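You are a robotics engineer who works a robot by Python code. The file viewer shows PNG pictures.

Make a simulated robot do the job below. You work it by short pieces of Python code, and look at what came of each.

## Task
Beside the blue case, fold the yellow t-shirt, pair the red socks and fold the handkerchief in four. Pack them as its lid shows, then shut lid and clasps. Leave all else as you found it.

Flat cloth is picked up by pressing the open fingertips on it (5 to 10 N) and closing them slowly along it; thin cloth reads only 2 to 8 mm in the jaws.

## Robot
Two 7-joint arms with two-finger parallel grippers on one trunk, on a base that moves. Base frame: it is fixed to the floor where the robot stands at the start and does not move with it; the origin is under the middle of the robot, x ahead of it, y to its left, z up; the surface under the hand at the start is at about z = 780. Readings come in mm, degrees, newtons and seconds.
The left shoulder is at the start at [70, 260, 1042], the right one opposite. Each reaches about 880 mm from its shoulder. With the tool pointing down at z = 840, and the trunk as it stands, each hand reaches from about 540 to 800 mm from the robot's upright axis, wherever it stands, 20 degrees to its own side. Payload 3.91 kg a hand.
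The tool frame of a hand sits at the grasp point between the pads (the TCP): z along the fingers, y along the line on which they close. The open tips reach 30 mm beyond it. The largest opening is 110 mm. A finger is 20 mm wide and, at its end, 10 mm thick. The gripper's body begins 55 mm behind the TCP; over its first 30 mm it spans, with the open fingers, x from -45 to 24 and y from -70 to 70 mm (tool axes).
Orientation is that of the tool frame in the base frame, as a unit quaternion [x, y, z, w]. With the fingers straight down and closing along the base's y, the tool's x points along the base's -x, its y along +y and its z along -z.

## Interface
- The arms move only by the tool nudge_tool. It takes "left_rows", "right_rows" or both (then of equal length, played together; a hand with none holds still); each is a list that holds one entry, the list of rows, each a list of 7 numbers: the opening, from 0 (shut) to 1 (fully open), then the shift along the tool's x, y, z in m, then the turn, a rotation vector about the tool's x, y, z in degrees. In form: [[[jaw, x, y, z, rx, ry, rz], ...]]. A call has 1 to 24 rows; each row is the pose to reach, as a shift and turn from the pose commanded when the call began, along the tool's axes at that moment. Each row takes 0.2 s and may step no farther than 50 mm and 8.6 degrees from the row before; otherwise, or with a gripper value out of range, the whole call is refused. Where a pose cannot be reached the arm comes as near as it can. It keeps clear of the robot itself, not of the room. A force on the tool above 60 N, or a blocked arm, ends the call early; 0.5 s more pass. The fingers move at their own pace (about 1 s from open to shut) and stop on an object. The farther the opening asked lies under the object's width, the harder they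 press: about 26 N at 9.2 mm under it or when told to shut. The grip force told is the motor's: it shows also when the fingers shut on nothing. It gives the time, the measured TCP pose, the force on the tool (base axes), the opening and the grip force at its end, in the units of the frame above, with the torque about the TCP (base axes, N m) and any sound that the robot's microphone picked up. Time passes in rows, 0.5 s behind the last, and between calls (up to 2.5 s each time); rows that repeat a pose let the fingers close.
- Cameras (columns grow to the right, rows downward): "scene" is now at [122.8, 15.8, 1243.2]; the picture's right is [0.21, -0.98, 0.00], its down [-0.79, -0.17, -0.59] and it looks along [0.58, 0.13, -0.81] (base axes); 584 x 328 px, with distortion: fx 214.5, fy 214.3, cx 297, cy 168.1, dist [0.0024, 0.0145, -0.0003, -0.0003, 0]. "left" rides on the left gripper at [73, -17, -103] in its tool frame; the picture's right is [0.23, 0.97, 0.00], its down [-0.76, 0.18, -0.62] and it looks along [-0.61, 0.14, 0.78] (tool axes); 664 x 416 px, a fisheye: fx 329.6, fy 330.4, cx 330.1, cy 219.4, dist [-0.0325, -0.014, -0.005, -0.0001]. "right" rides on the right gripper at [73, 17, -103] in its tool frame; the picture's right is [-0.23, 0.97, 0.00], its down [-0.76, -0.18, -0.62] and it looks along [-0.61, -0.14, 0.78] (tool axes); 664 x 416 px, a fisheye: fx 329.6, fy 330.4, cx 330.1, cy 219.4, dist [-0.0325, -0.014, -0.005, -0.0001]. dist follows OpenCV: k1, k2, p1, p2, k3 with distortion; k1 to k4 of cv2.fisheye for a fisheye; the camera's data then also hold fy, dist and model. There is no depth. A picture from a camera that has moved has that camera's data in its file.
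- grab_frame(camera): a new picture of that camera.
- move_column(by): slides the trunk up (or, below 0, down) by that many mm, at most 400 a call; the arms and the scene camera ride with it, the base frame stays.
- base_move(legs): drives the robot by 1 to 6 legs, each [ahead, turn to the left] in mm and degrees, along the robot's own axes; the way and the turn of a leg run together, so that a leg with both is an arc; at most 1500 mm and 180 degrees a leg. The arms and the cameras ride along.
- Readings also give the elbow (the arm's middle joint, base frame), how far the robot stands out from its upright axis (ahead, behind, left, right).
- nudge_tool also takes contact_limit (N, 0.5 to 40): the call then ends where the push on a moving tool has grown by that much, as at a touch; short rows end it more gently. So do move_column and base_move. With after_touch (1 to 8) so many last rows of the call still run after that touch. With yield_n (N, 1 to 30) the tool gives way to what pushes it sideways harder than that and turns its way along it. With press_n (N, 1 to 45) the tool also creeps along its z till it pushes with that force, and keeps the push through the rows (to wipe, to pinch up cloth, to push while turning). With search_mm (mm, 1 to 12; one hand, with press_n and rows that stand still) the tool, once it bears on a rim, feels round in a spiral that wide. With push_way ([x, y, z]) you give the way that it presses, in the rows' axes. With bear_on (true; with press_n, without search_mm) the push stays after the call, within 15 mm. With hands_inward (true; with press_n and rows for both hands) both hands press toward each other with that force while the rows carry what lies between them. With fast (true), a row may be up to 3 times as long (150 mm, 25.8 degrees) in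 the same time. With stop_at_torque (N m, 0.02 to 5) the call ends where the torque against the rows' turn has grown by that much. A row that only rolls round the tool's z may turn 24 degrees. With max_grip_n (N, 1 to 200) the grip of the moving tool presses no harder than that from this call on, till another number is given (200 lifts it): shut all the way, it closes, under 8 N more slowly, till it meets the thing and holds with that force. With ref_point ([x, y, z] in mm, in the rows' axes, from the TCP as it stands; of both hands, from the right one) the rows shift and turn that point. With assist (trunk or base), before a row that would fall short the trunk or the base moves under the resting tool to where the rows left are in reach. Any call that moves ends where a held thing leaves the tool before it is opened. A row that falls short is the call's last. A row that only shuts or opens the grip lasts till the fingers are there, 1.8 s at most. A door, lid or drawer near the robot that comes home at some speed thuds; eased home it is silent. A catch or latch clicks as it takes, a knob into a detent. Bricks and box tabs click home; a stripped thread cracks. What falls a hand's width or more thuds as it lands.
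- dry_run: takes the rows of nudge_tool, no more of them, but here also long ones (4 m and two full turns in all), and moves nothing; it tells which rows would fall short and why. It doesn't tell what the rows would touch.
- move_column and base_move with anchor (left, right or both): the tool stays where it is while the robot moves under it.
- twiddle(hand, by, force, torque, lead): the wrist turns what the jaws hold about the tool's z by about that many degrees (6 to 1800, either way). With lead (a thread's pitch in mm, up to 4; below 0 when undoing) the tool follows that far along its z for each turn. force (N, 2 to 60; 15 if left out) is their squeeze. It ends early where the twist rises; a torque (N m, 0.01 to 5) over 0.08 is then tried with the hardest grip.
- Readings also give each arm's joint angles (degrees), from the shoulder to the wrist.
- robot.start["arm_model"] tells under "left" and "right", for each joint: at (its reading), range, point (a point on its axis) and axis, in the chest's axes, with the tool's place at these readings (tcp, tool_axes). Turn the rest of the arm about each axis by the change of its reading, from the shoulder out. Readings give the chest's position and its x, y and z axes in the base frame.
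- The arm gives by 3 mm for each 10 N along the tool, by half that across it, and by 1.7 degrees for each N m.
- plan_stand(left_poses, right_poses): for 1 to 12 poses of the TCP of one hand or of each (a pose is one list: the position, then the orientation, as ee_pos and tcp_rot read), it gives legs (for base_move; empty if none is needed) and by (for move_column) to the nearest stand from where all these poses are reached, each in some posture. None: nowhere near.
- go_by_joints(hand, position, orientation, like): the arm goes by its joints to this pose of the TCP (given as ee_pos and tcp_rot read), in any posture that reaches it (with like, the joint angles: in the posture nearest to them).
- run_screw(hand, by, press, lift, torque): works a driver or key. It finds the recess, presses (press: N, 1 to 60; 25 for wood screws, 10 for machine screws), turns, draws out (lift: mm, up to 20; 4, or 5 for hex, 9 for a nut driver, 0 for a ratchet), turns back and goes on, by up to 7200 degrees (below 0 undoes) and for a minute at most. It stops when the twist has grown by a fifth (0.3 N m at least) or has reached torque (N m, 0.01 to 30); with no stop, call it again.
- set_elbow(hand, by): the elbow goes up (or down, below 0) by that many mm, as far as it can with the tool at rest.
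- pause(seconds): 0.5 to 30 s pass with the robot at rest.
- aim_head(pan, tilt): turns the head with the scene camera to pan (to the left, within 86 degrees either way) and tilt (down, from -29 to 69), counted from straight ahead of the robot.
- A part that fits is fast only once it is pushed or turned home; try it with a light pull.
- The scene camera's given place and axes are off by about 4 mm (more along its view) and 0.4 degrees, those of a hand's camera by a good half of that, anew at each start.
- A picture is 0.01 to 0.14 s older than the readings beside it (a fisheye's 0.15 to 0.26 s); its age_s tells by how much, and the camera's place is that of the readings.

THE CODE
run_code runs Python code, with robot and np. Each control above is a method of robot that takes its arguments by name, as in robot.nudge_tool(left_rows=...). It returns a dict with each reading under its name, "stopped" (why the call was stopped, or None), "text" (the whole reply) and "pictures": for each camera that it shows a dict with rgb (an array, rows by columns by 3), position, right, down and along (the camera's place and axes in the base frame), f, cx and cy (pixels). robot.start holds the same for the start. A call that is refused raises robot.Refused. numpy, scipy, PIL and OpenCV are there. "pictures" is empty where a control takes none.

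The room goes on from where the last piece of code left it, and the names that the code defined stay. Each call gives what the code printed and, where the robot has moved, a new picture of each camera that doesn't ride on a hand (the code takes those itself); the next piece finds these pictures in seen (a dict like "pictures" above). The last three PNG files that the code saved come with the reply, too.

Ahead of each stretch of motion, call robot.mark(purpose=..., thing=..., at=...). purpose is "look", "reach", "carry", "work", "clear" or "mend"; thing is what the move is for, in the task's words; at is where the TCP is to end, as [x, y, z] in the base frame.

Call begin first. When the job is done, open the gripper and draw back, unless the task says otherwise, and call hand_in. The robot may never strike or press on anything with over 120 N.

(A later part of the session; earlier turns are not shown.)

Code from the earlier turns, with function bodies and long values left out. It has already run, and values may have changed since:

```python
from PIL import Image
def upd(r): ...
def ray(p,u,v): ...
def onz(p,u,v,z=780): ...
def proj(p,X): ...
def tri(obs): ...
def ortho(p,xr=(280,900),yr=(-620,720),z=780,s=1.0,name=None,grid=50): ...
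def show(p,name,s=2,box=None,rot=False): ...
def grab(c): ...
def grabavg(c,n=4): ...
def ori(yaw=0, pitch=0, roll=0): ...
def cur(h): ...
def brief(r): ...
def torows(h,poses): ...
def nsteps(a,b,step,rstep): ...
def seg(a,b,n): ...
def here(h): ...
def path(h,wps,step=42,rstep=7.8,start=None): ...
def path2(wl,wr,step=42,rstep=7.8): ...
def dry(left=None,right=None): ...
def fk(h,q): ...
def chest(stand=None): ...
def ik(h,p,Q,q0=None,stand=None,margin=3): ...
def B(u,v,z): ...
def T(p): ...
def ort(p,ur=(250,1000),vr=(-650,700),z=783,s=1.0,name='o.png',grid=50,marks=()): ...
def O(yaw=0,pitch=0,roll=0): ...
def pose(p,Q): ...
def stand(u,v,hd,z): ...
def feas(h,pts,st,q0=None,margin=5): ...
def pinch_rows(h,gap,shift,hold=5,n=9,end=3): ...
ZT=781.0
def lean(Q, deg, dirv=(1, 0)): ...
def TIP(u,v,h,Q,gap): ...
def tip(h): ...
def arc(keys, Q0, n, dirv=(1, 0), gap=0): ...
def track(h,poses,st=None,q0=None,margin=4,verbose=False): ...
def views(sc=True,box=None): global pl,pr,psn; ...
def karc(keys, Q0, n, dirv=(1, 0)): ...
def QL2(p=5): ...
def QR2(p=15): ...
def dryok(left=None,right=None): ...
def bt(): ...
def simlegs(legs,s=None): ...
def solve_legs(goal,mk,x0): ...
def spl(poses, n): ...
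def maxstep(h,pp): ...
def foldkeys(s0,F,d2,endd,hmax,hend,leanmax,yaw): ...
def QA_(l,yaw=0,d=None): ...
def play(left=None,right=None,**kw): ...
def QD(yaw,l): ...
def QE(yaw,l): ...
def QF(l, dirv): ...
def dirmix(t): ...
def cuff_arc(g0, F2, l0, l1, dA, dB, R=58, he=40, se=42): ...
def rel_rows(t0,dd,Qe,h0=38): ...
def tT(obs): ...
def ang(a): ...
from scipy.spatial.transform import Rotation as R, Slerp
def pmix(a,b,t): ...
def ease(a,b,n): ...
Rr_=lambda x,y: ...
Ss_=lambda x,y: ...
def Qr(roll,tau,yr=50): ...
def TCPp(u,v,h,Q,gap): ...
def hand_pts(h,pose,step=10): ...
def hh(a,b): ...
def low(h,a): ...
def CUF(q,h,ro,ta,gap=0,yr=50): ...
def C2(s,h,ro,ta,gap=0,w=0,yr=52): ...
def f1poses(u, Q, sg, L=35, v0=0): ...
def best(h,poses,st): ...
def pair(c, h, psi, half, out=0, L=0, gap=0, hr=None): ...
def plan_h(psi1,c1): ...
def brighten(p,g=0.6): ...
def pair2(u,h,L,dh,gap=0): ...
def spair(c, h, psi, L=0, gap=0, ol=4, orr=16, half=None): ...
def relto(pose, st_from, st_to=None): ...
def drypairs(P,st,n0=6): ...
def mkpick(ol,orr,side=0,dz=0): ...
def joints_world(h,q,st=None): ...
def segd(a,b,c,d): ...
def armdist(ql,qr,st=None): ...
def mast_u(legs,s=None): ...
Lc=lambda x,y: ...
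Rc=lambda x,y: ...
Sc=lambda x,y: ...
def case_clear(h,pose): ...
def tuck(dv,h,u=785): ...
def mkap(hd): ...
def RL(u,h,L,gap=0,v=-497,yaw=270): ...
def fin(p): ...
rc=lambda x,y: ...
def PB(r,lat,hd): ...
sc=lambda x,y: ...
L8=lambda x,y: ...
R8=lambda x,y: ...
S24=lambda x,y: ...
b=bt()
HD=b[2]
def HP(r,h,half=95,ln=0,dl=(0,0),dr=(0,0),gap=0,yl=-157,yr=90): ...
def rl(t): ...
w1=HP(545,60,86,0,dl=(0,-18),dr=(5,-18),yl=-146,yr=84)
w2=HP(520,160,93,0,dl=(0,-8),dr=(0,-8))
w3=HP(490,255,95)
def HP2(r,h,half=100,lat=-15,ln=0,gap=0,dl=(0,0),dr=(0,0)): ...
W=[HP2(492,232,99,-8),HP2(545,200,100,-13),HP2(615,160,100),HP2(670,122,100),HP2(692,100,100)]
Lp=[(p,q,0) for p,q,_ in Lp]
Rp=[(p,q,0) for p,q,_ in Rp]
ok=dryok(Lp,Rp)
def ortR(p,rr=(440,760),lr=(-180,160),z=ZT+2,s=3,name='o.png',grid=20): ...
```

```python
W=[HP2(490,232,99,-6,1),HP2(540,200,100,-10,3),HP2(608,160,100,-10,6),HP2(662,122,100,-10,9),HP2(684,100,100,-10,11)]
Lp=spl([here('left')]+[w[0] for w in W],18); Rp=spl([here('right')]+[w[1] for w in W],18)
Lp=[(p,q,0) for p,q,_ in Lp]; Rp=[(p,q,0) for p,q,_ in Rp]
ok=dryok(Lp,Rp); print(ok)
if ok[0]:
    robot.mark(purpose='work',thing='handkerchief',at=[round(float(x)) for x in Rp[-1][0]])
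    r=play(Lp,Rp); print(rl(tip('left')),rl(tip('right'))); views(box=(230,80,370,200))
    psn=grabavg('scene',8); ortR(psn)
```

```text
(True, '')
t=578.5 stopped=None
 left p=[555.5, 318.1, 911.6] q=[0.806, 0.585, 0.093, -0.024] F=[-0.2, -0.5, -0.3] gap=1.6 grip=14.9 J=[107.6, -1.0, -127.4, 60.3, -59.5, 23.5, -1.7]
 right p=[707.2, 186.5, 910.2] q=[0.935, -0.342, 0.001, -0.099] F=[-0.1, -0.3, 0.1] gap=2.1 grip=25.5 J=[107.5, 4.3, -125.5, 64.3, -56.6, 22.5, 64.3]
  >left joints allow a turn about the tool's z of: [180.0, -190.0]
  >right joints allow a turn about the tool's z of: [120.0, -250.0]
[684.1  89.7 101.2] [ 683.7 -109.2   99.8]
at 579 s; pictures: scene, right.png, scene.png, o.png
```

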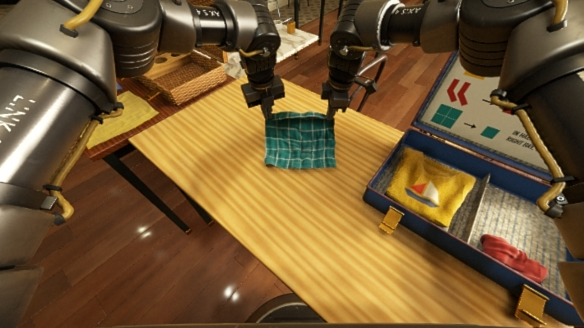

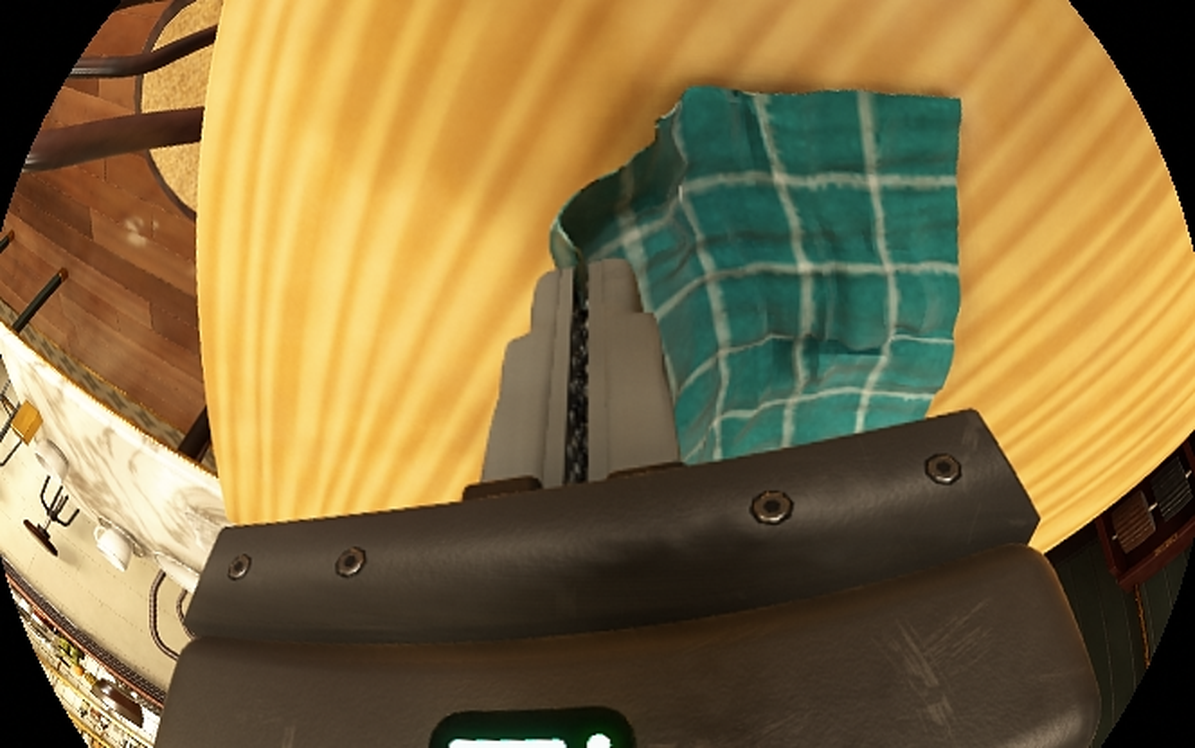

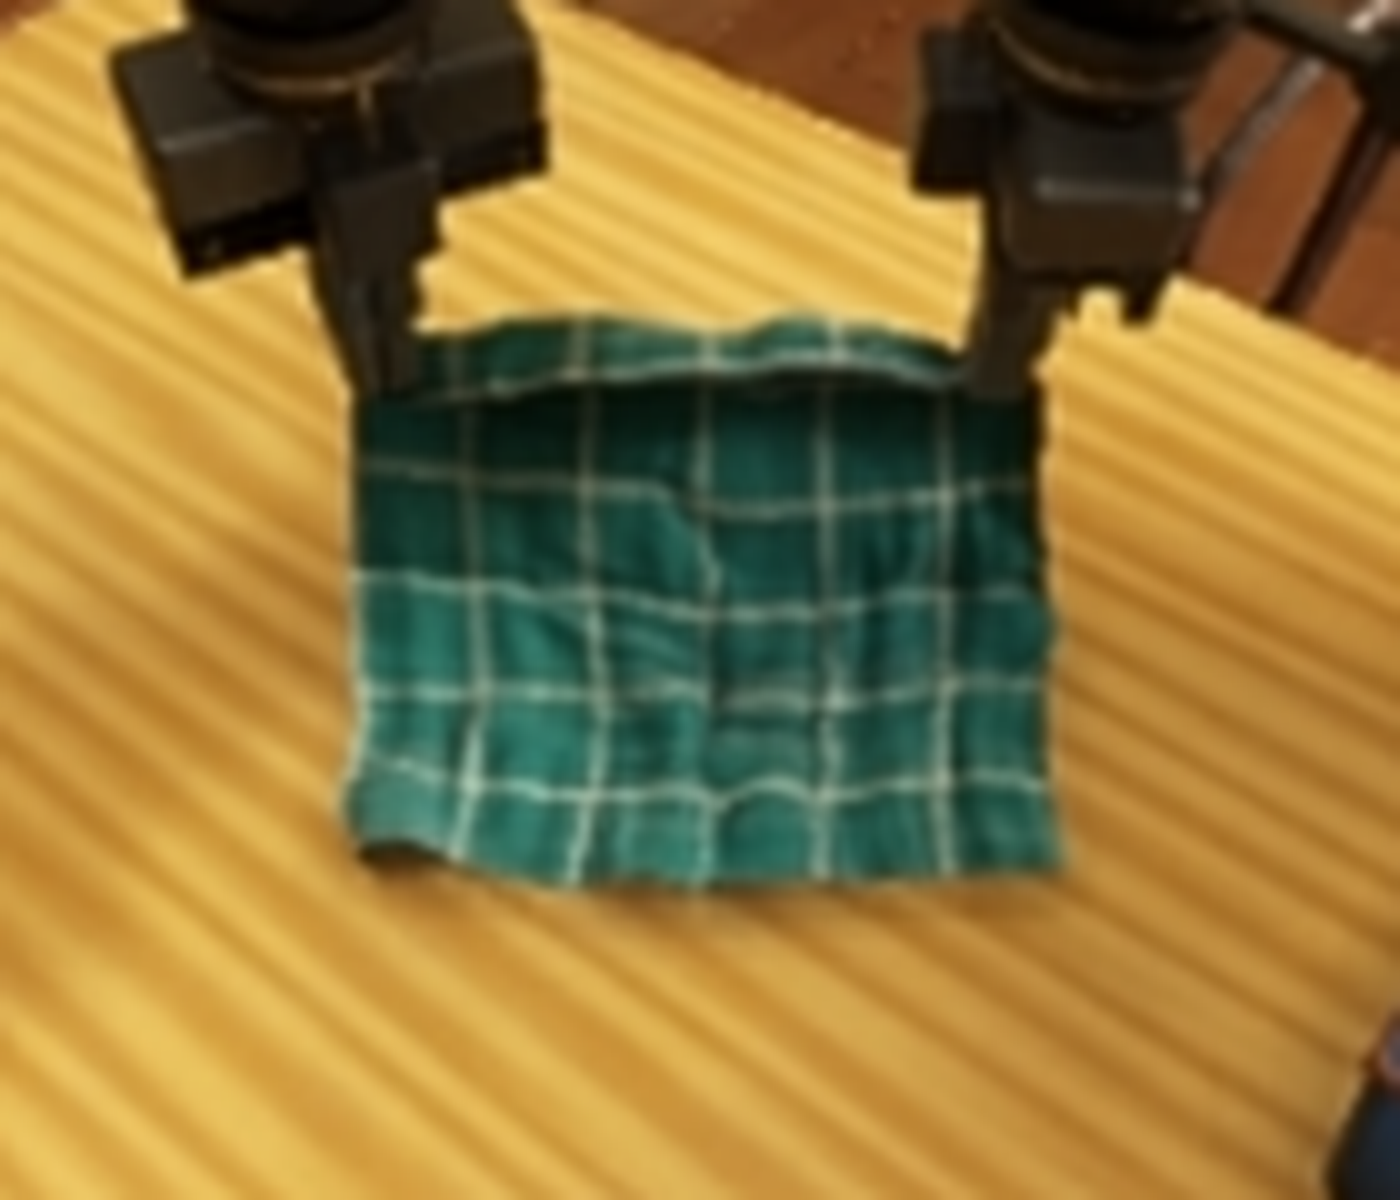

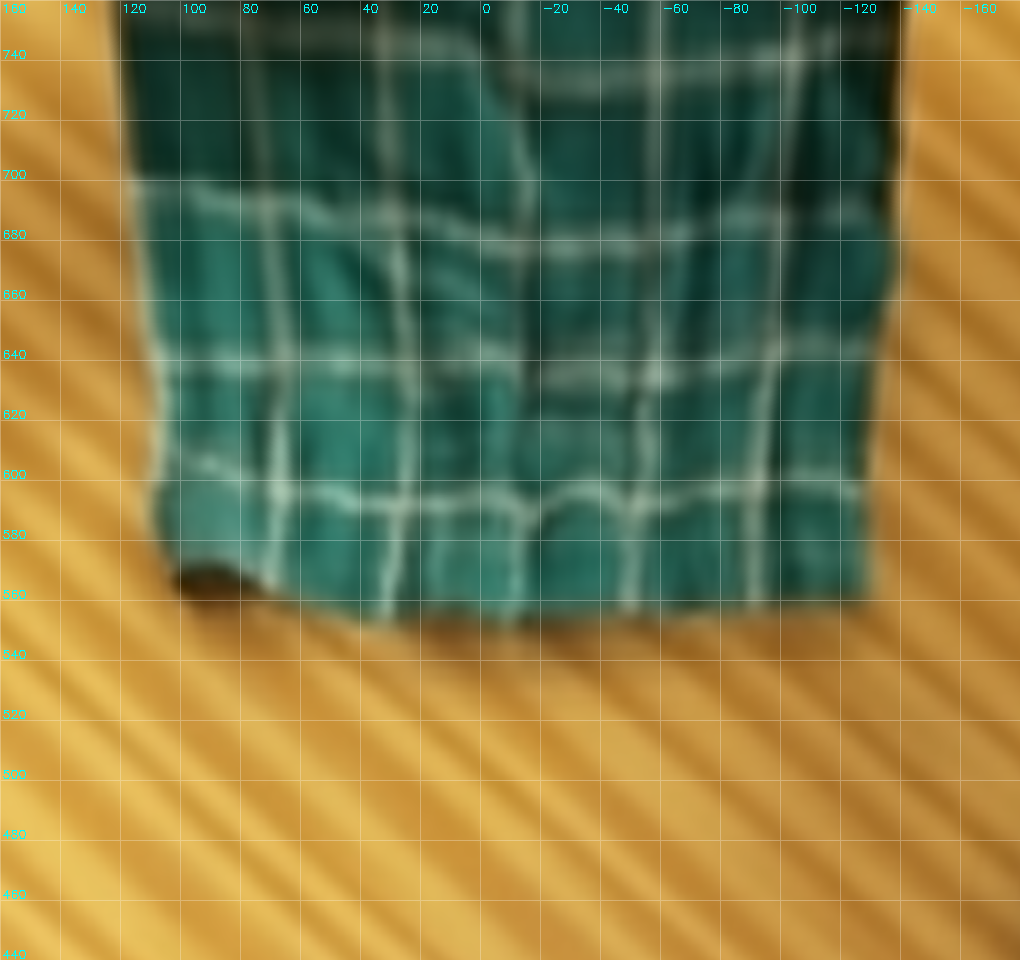

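```python
pl=grabavg('left',6); pr=grabavg('right',6)
show(pl,'left.png',1.8)
ortR(pr,(500,720),(-160,130),ZT+2,4,'right.png')
ortR(pl,(500,720),(-100,150),ZT+2,4,'o.png')
```

```text
at 579 s; pictures: left.png, right.png, o.png
```

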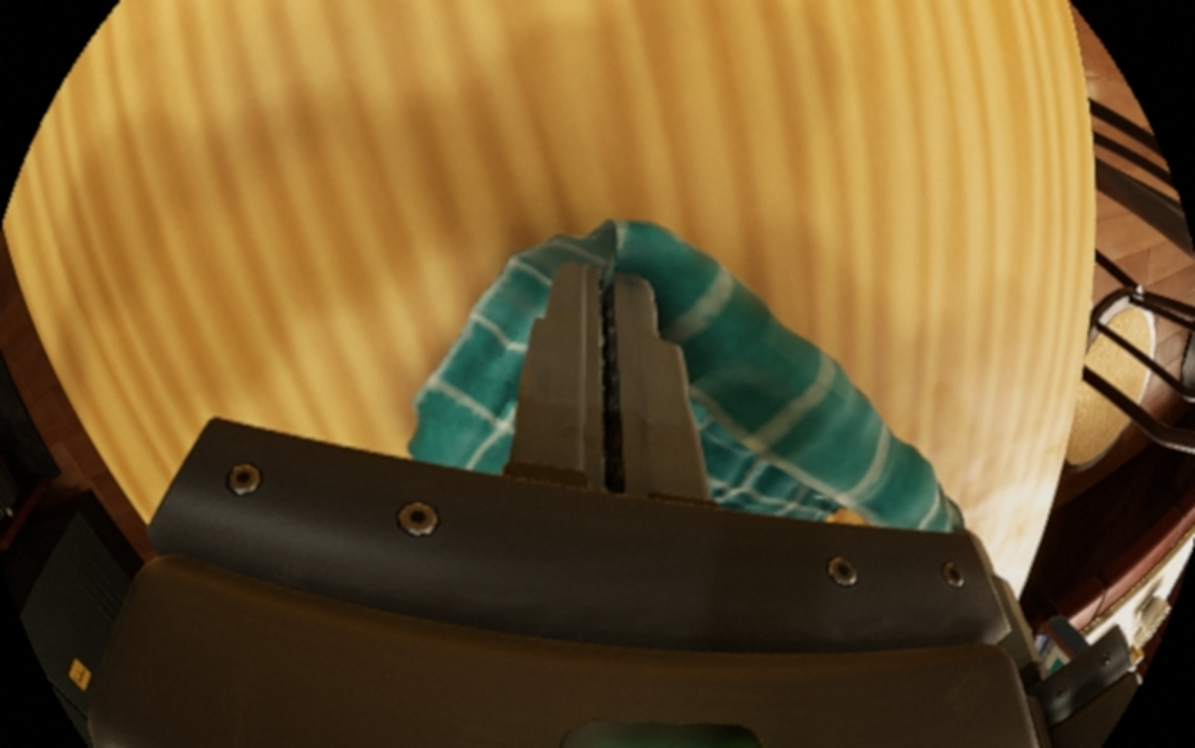

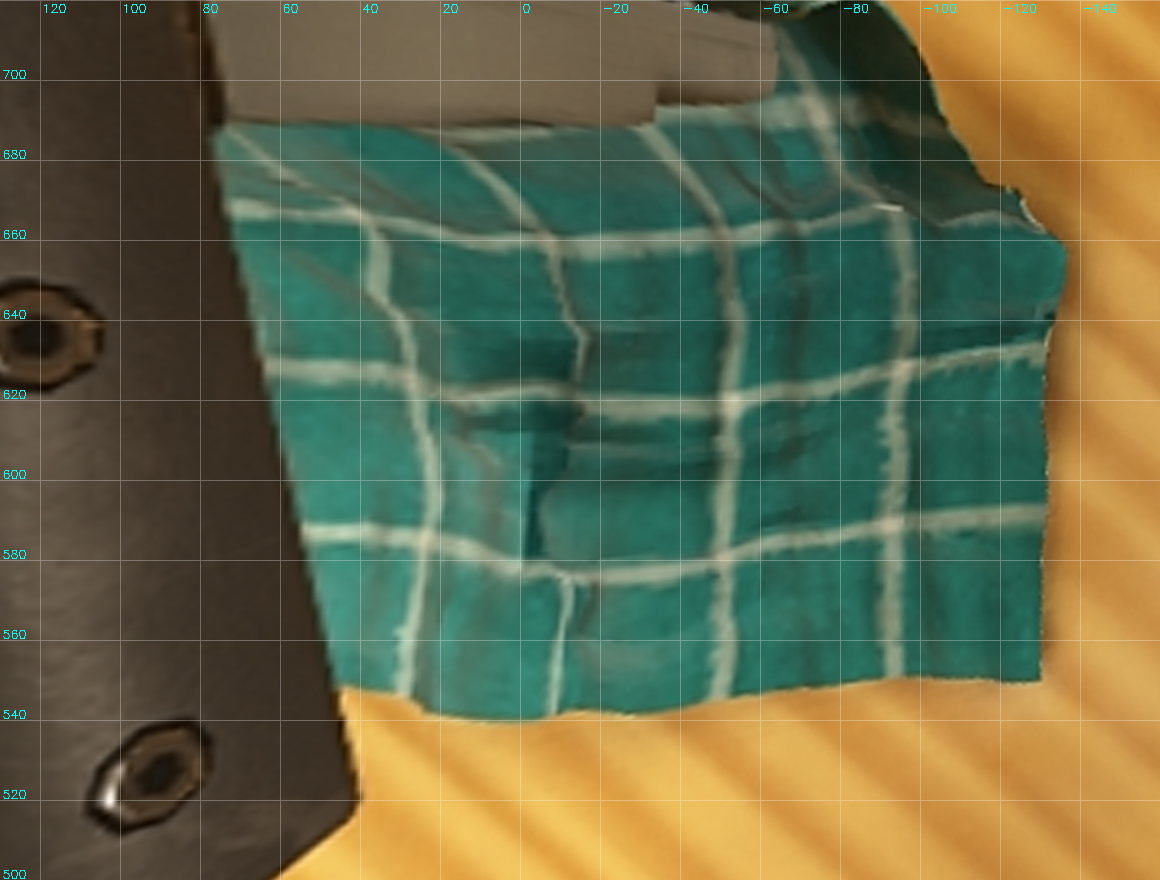

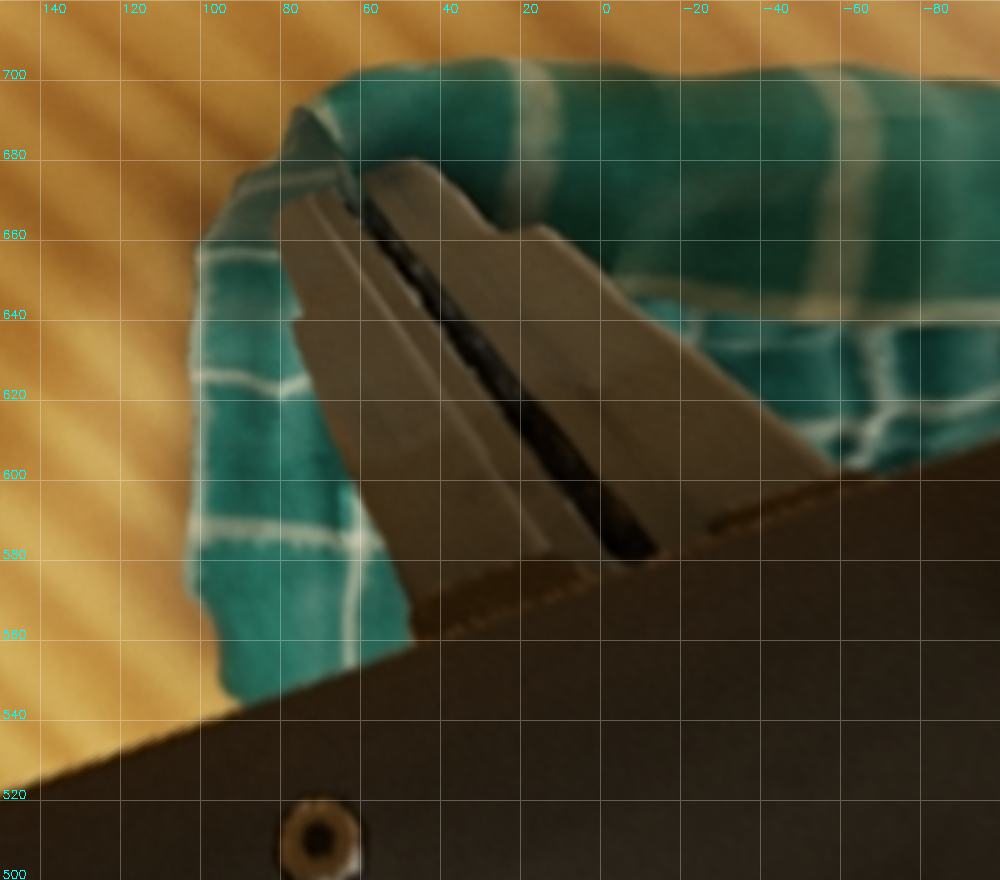

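```python
W=[HP2(660,95,99,-9,12,dl=(-2,0)),HP2(622,72,99,-8,13,dl=(-5,0)),HP2(592,44,99,-7,13,dl=(-8,0)),HP2(579,24,99,-7,12,dl=(-10,0))]
Lp=spl([here('left')]+[w[0] for w in W],13); Rp=spl([here('right')]+[w[1] for w in W],13)
Lp=[(p,q,0) for p,q,_ in Lp]; Rp=[(p,q,0) for p,q,_ in Rp]
ok=dryok(Lp,Rp); print(ok)
if ok[0]:
    robot.mark(purpose='work',thing='handkerchief',at=[round(float(x)) for x in Rp[-1][0]])
    r=play(Lp,Rp); print(rl(tip('left')),rl(tip('right'))); views(box=(245,120,355,190))
```

```text
(True, '')
t=582.4 stopped=None
 left p=[479.2, 232.9, 833.3] q=[0.804, 0.585, 0.104, -0.021] F=[-0.1, -0.2, 0.0] gap=1.6 grip=14.8 J=[103.4, 8.7, -121.3, 94.6, -58.6, -1.1, 18.3]
 right p=[636.7, 109.5, 833.8] q=[0.933, -0.342, 0.006, -0.113] F=[-0.3, -0.1, 0.1] gap=2.1 grip=25.3 J=[103.6, 12.3, -122.2, 94.9, -54.2, -0.9, 81.7]
  >left joints allow a turn about the tool's z of: [200.0, -160.0]
  >right joints allow a turn about the tool's z of: [100.0, -260.0]
[570.3  91.3  23. ] [ 580.3 -106.3   23.6]
at 582 s; pictures: scene, left.png, right.png, scene.png
```

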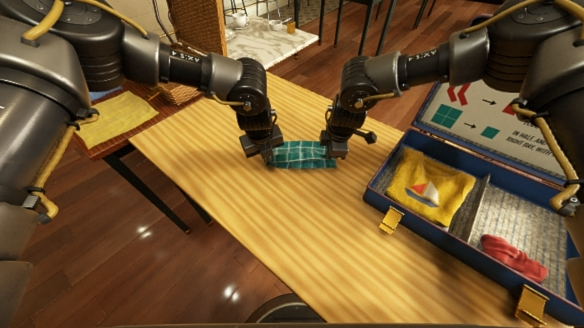

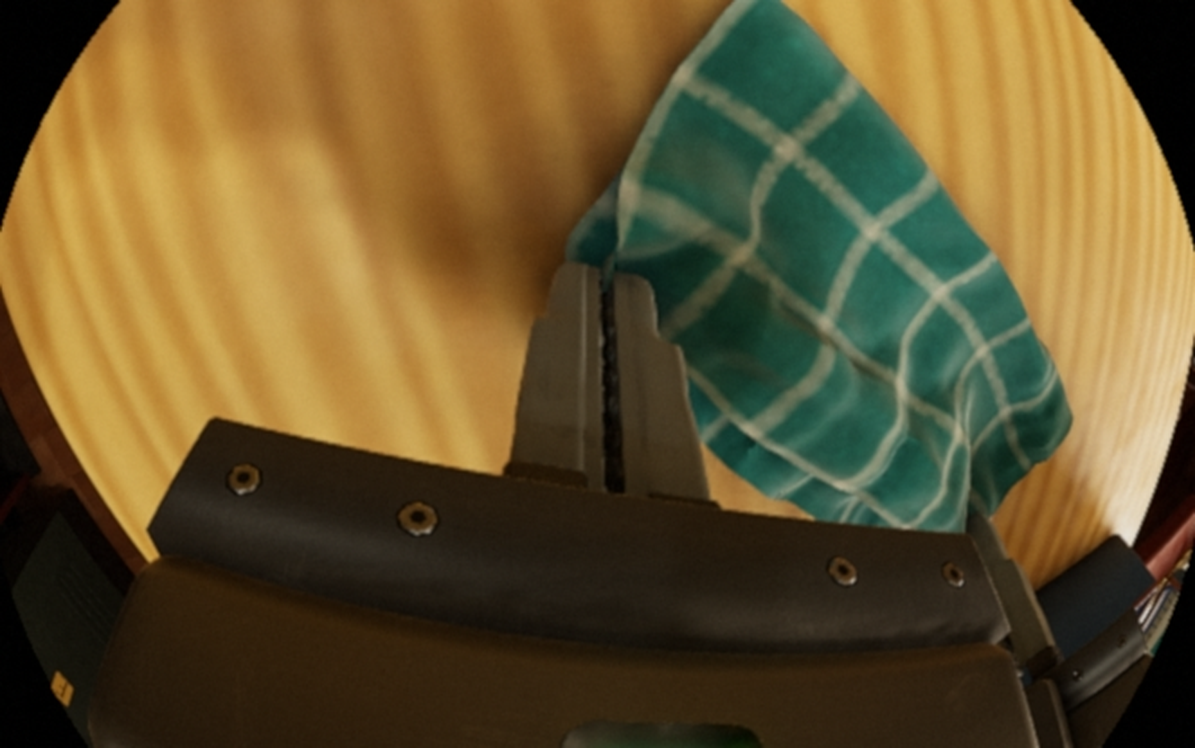

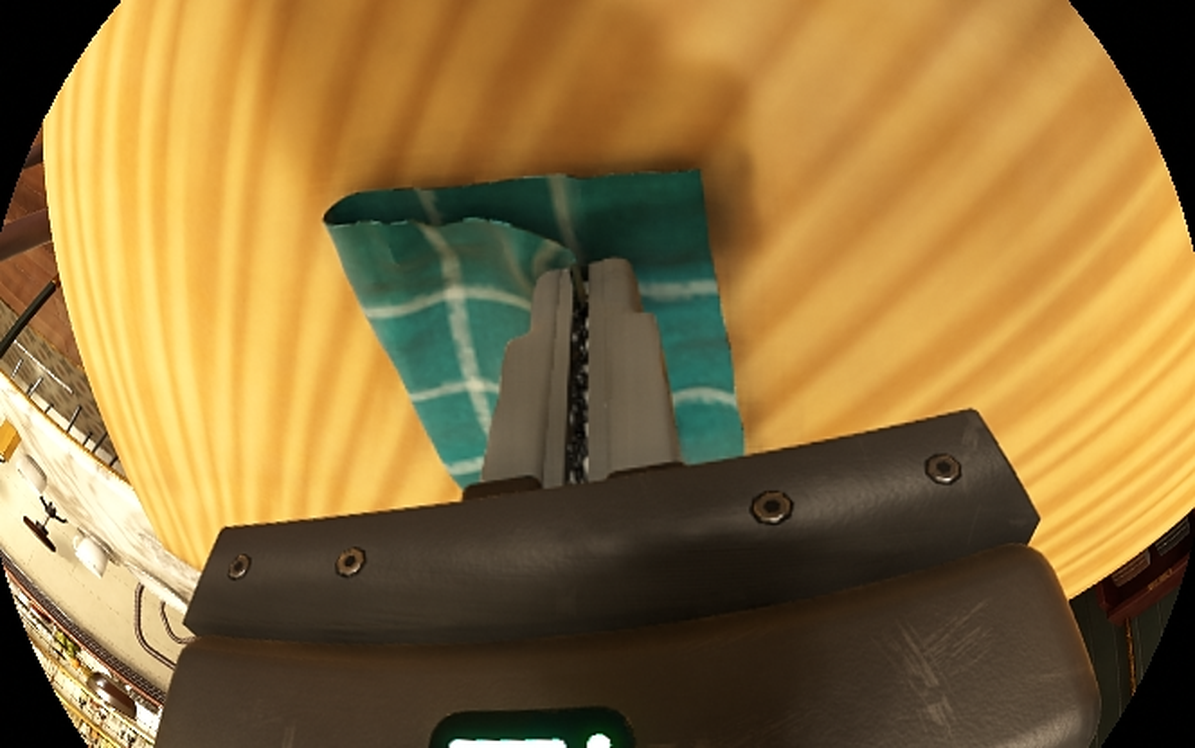

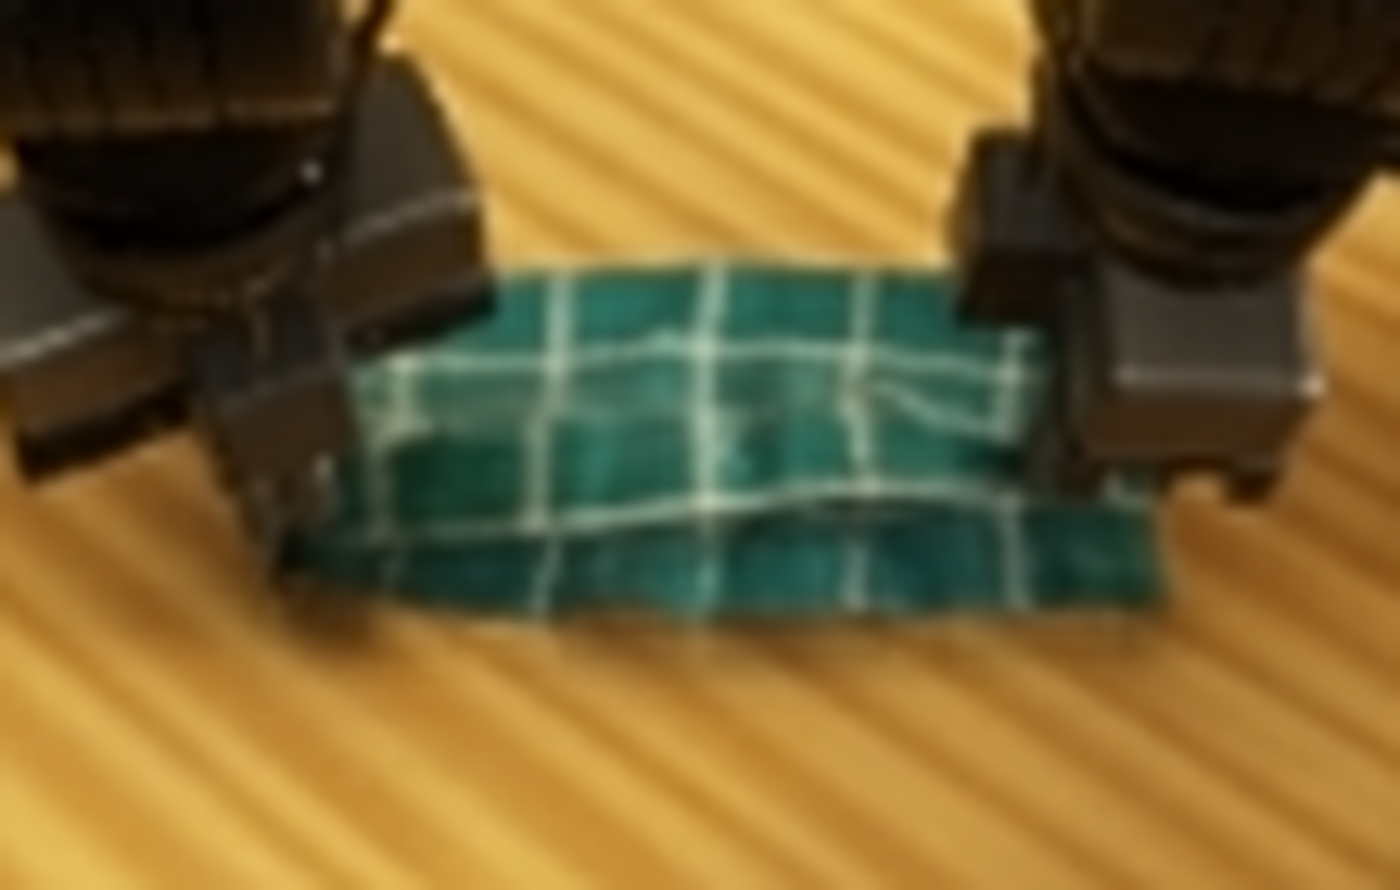

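```python
L8=lambda x,y:(pl,x/1.8-.3,y/1.8-.3); R8=lambda x,y:(pr,x/1.8-.3,y/1.8-.3)
sc=lambda x,y:(psn,245+x/12.727-.5,120+y/12.727-.5)
for a,c in [((742,428),(535,522)),((848,487),(708,505)),((908,527),(868,490)),((790,150),(400,362)),((873,232),(555,360)),((940,295),(707,345))]:
    X,e=tT([L8(*a),sc(*c)]); print(rl(X),e)
for a,c in [((700,170),(1168,603)),((720,287),(1020,606))]:
    X,e=tT([R8(*a),sc(*c)]); print('low',rl(X),e, rl(T(onz(*R8(*a),ZT+2))))
for a in [(850,68),(935,175),(995,255),(1030,318)]: print('fold',rl(T(onz(*L8(*a),ZT+8))))
print('foldR',rl(T(onz(*R8(325,217),ZT+8))))
```

```text
[564.1  32.5  26.3] [array([2.2, 0.3]), array([-0.3,  0.2])]
[567.5 -12.4  31.3] [array([-1.3, -0.1]), array([ 0.2, -0.2])]
[569.1 -52.   34.6] [array([-0.3, -0. ]), array([ 0. , -0.1])]
[635.   70.5  11.5] [array([-1.7, -0.1]), array([ 0.2, -0.2])]
[636.2  29.3   9.7] [array([0.7, 0.1]), array([-0.1,  0.1])]
[640.5 -11.6   9.6] [array([2.4, 0.1]), array([-0.2,  0.4])]
low [ 551.7 -130.4    8.1] [array([-2.8,  4.1]), array([0.5, 0.5])] [ 550.8 -129.8  783. ]
low [551.6 -93.1   5.8] [array([-3.6,  4.3]), array([0.5, 0.7])] [549.9 -93.1 783. ]
fold [669.9  68.9 789. ]
fold [667.4  22.  789. ]
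fold [668.2 -22.6 789. ]
fold [666.5 -62.8 789. ]
foldR [ 664.6 -137.9  789. ]
at 582 s; pictures: none, as the robot has not moved
```

```python
def RP(r,lat,h,Q,gap): return TIP(*PB(r,lat,HD),h,Q,gap)
qL=lambda ln:lean(O(HD-157,0),ln,ang(HD+180)); qR=lambda ln:lean(O(HD+90,4),ln,ang(HD+180))
dl=np.array([-np.sin(np.radians(30)),np.cos(np.radians(30))])
l0=np.array([558,91.]); r0=np.array([567,-107.])
Lp=[RP(564,91,18,qL(10),0),RP(*l0,13,qL(8),0)]; Rp=[RP(573,-107,18,qR(10),0),RP(*r0,13,qR(8),0)]
for s,g,ln,h in [(0,9,7,12),(2,13,6,11),(7,17,5,11),(14,21,4,11),(23,25,3,11),(33,25,2,11),(43,25,2,13),(50,25,2,22)]:
    Lp.append(RP(*(l0+dl*s),h,qL(ln),g)); Rp.append(RP(r0[0]-s,r0[1],h,qR(ln),g))
Le=RP(520,165,110,qL(0),40); Re=RP(520,-110,110,qR(0),40)
Lp+=spl([Lp[-1],pmix(Lp[-1],Le,0.35),Le],5); Rp+=spl([Rp[-1],pmix(Rp[-1],Re,0.35),Re],5)
print(min(min(case_clear('right',x)) for x in Rp))
ok=dryok(Lp,Rp); print(ok)
if ok[0]:
    robot.mark(purpose='clear',thing='handkerchief',at=[round(float(x)) for x in Rp[-1][0]])
    r=play(Lp,Rp); views(box=(245,120,355,190))
    psn=grabavg('scene',8); ortR(psn,(480,720),(-170,150),ZT+5,4)
```

```text
44
(True, '')
t=586.6 stopped=None
 left p=[394.8, 246.7, 921.5] q=[0.809, 0.588, -0.001, 0.001] F=[-0.1, -0.4, -0.4] gap=39.8 grip=0.1 J=[114.8, 19.7, -119.7, 103.5, -64.4, 18.0, 14.7]
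 right p=[603.5, 65.7, 921.2] q=[0.935, -0.352, -0.034, -0.011] F=[-0.2, -0.2, -0.2] gap=40.0 grip=0.1 J=[113.3, 15.0, -117.0, 101.1, -61.2, 18.6, 86.4]
  >left joints allow a turn about the tool's z of: [190.0, -160.0]
  >right joints allow a turn about the tool's z of: [90.0, -270.0]
at 587 s; pictures: scene, right.png, scene.png, o.png
```

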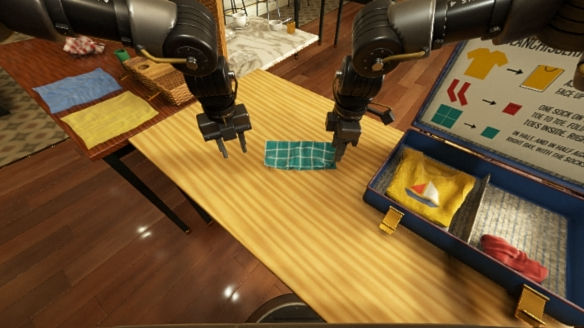

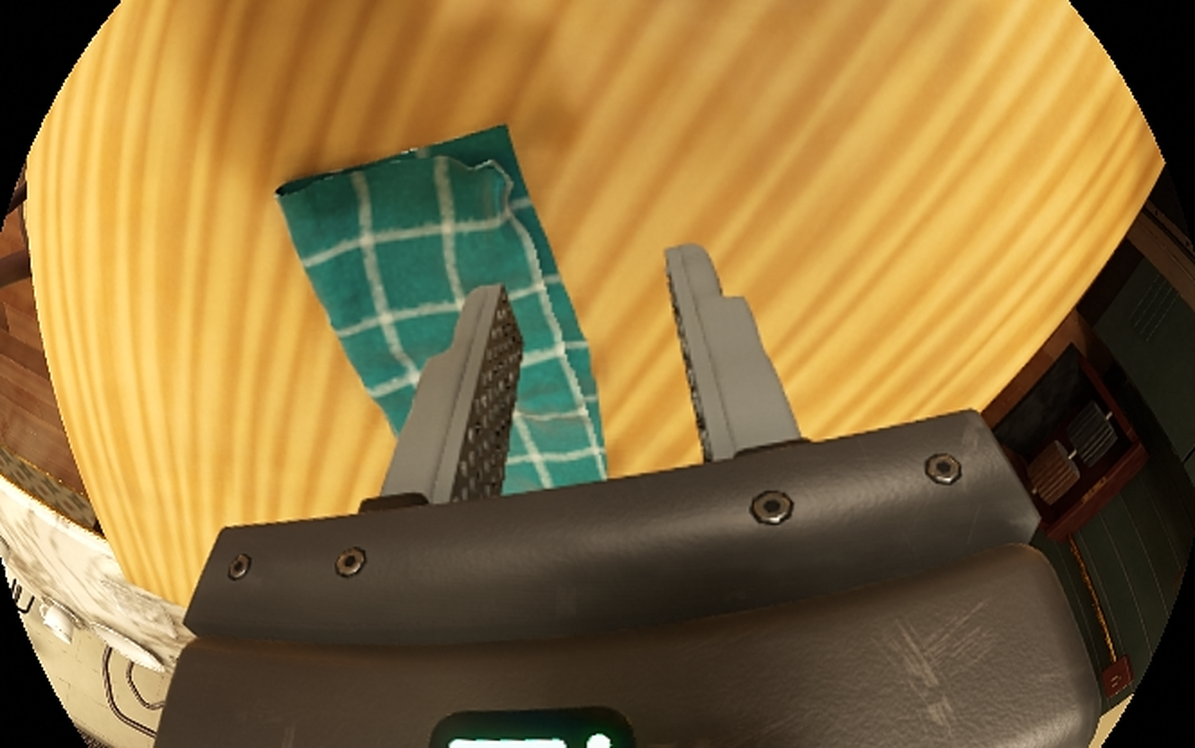

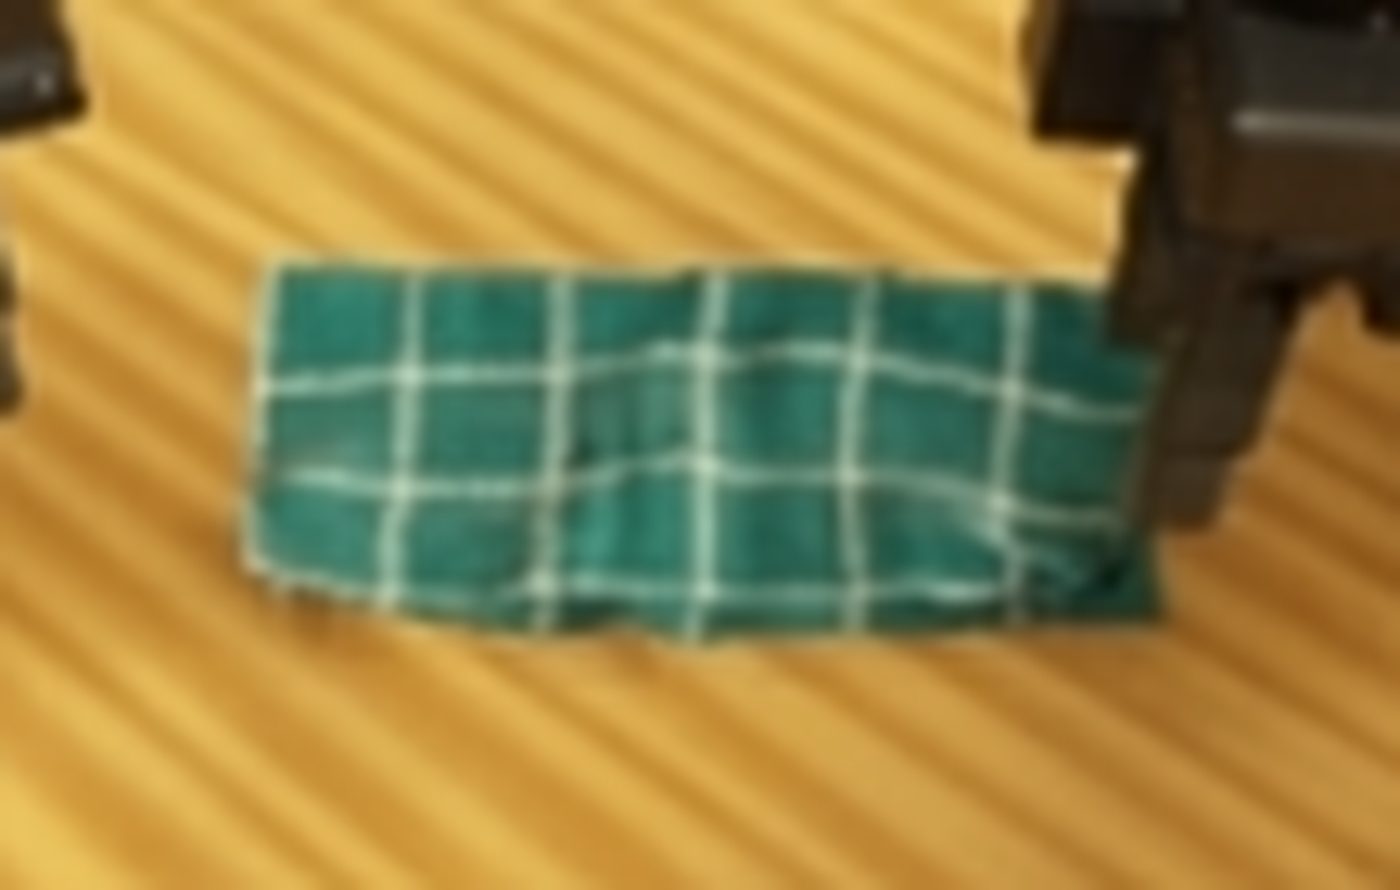

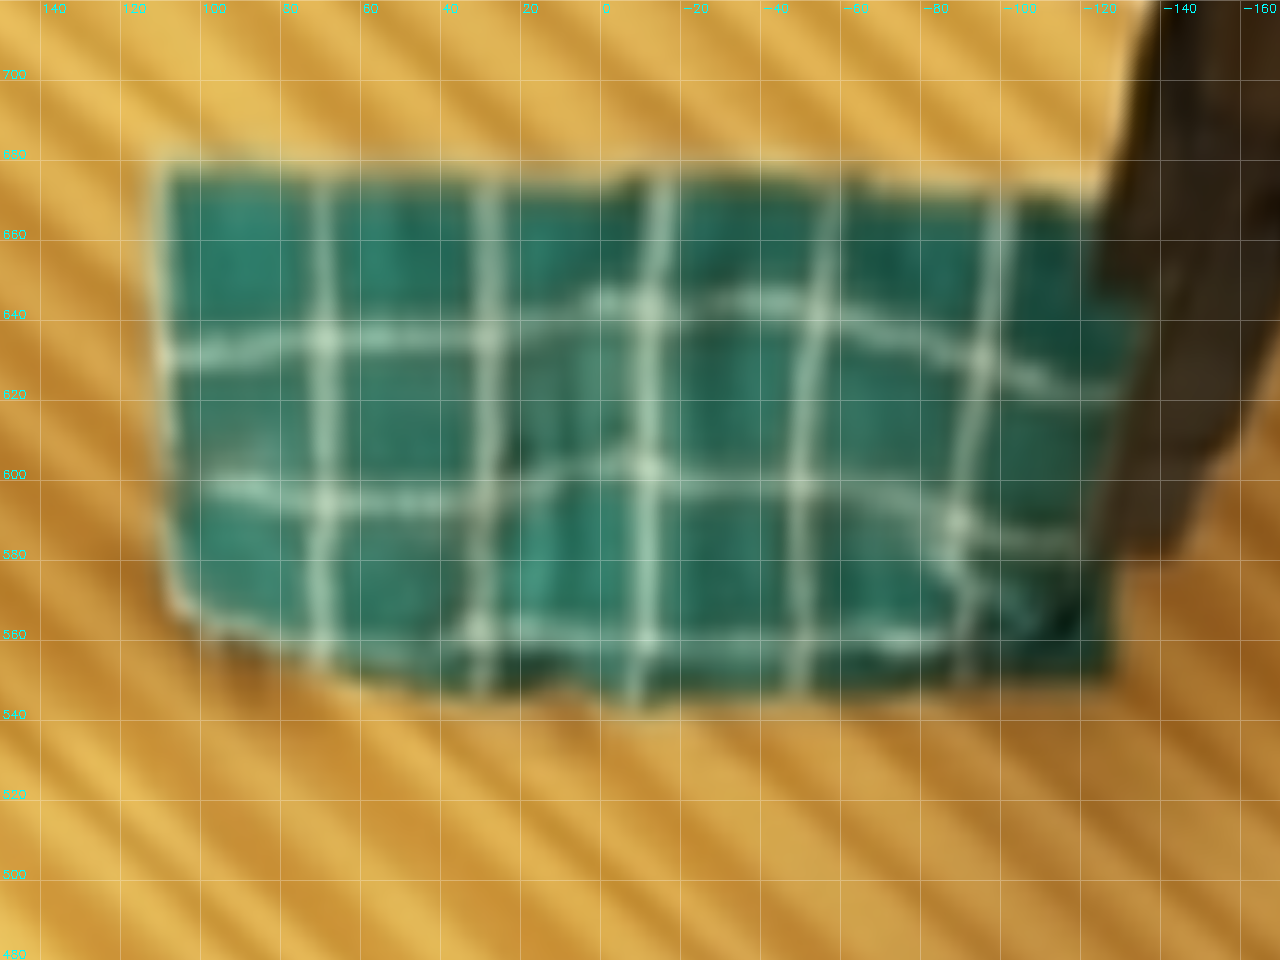

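```python
pl=grabavg('left',6); pr=grabavg('right',6)
show(pl,'left.png',1.8)
ortR(pr,(510,700),(-160,130),ZT+5,4,'right.png')
ortR(pl,(510,700),(-160,130),ZT+5,4,'o.png')
```

```text
at 587 s; pictures: left.png, right.png, o.png
```

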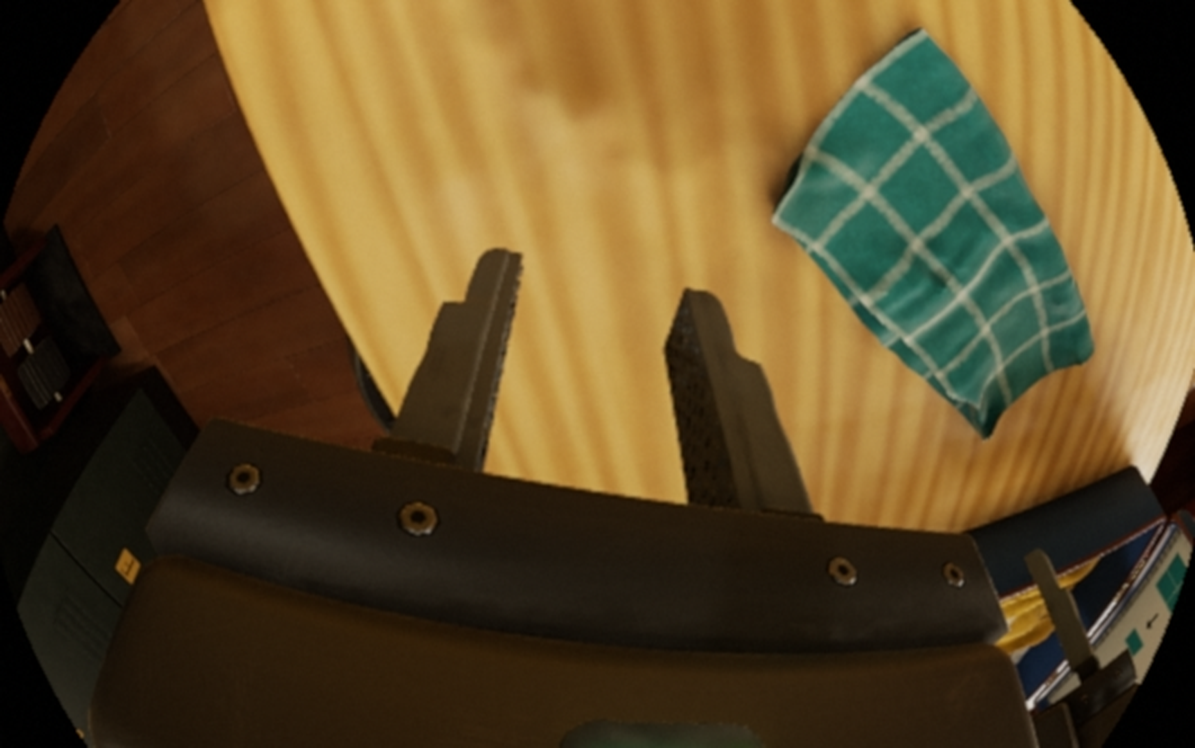

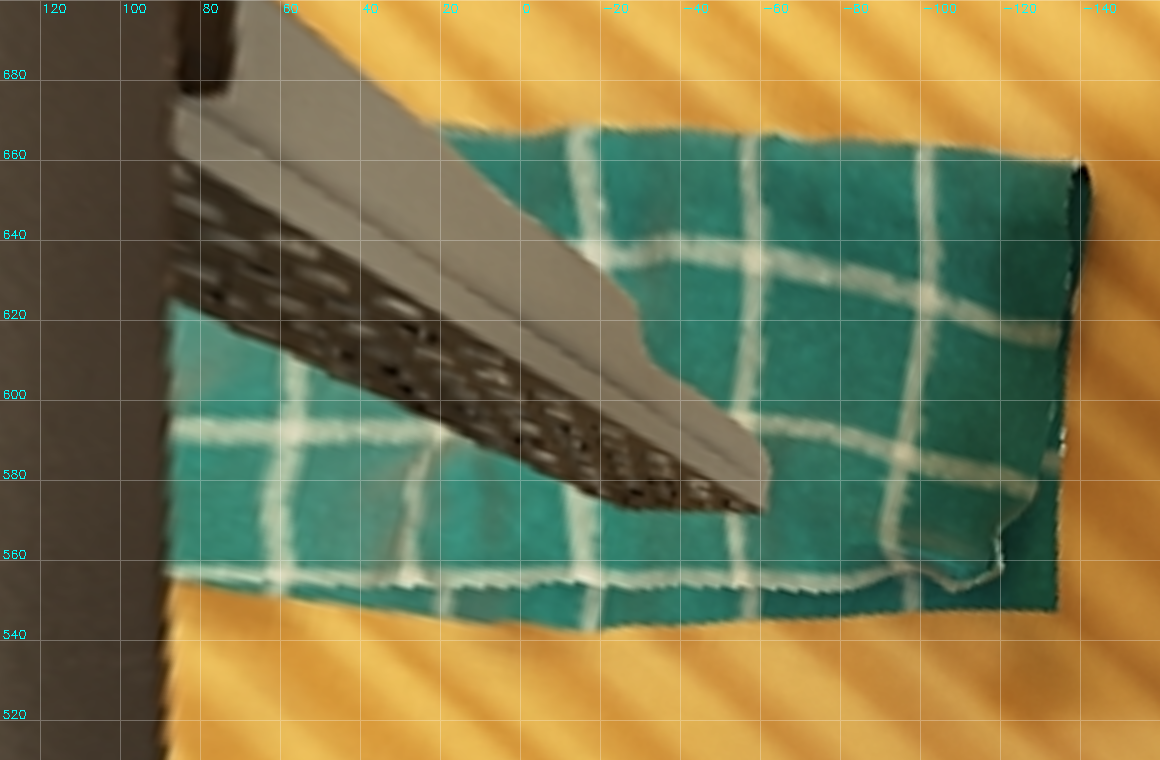

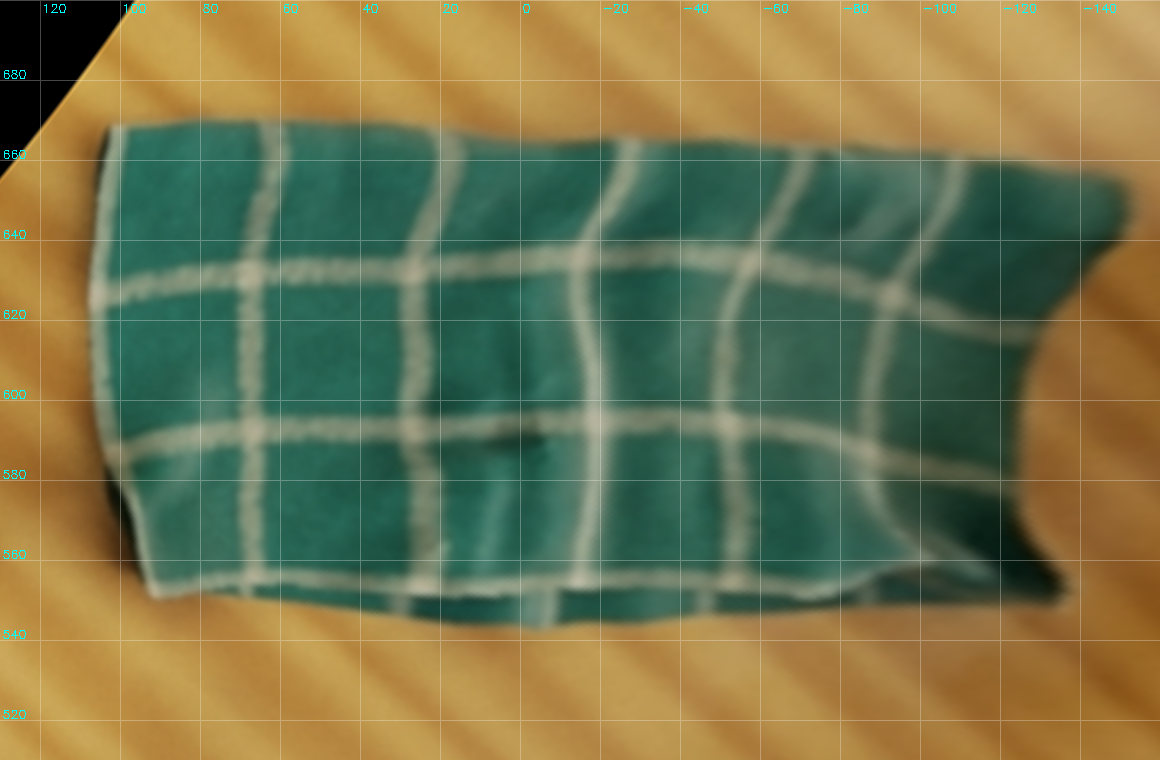

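```python
Qm=O(HD+177.5,0)
rG=RP(616,-17.5,11,Qm,50)
Rp=spl([here('right'),RP(575,-62,100,O(HD+135,2),46),RP(612,-21,55,O(HD+172,0),50),rG],14)
Lp=ease(here('left'),RP(505,200,140,qL(0),40),8); Lp+=[Lp[-1]]*6
print([round(hh(x,y)) for x,y in zip(Lp,Rp)])
ok=dryok(Lp,Rp); print(ok)
if ok[0]:
    robot.mark(purpose='reach',thing='handkerchief',at=[round(float(x)) for x in rG[0]])
    r=play(Lp,Rp); print(rl(tip('right'))); views(box=(245,120,355,190))
    ortR(pr,(510,700),(-160,130),ZT+5,4,'o.png')
```

```text
[146, 141, 132, 123, 117, 110, 105, 105, 106, 110, 116, 121, 128, 132]
(True, '')
t=591.3 stopped=None
 left p=[358.4, 259.3, 951.4] q=[0.809, 0.588, -0.001, -0.003] F=[-0.3, -0.3, -0.1] gap=39.8 grip=0.1 J=[119.1, 25.2, -119.4, 108.5, -66.9, 19.7, 13.4]
 right p=[595.0, 200.9, 821.5] q=[0.918, 0.396, -0.001, 0.0] F=[0.1, -0.2, 0.3] gap=49.0 grip=0.1 J=[98.3, -11.2, -129.0, 54.2, -59.7, 29.6, -16.9]
  >left joints allow a turn about the tool's z of: [190.0, -160.0]
  >right joints allow a turn about the tool's z of: [210.0, -170.0]
[615.6 -17.   10.5]
at 591 s; pictures: scene, right.png, scene.png, o.png
```

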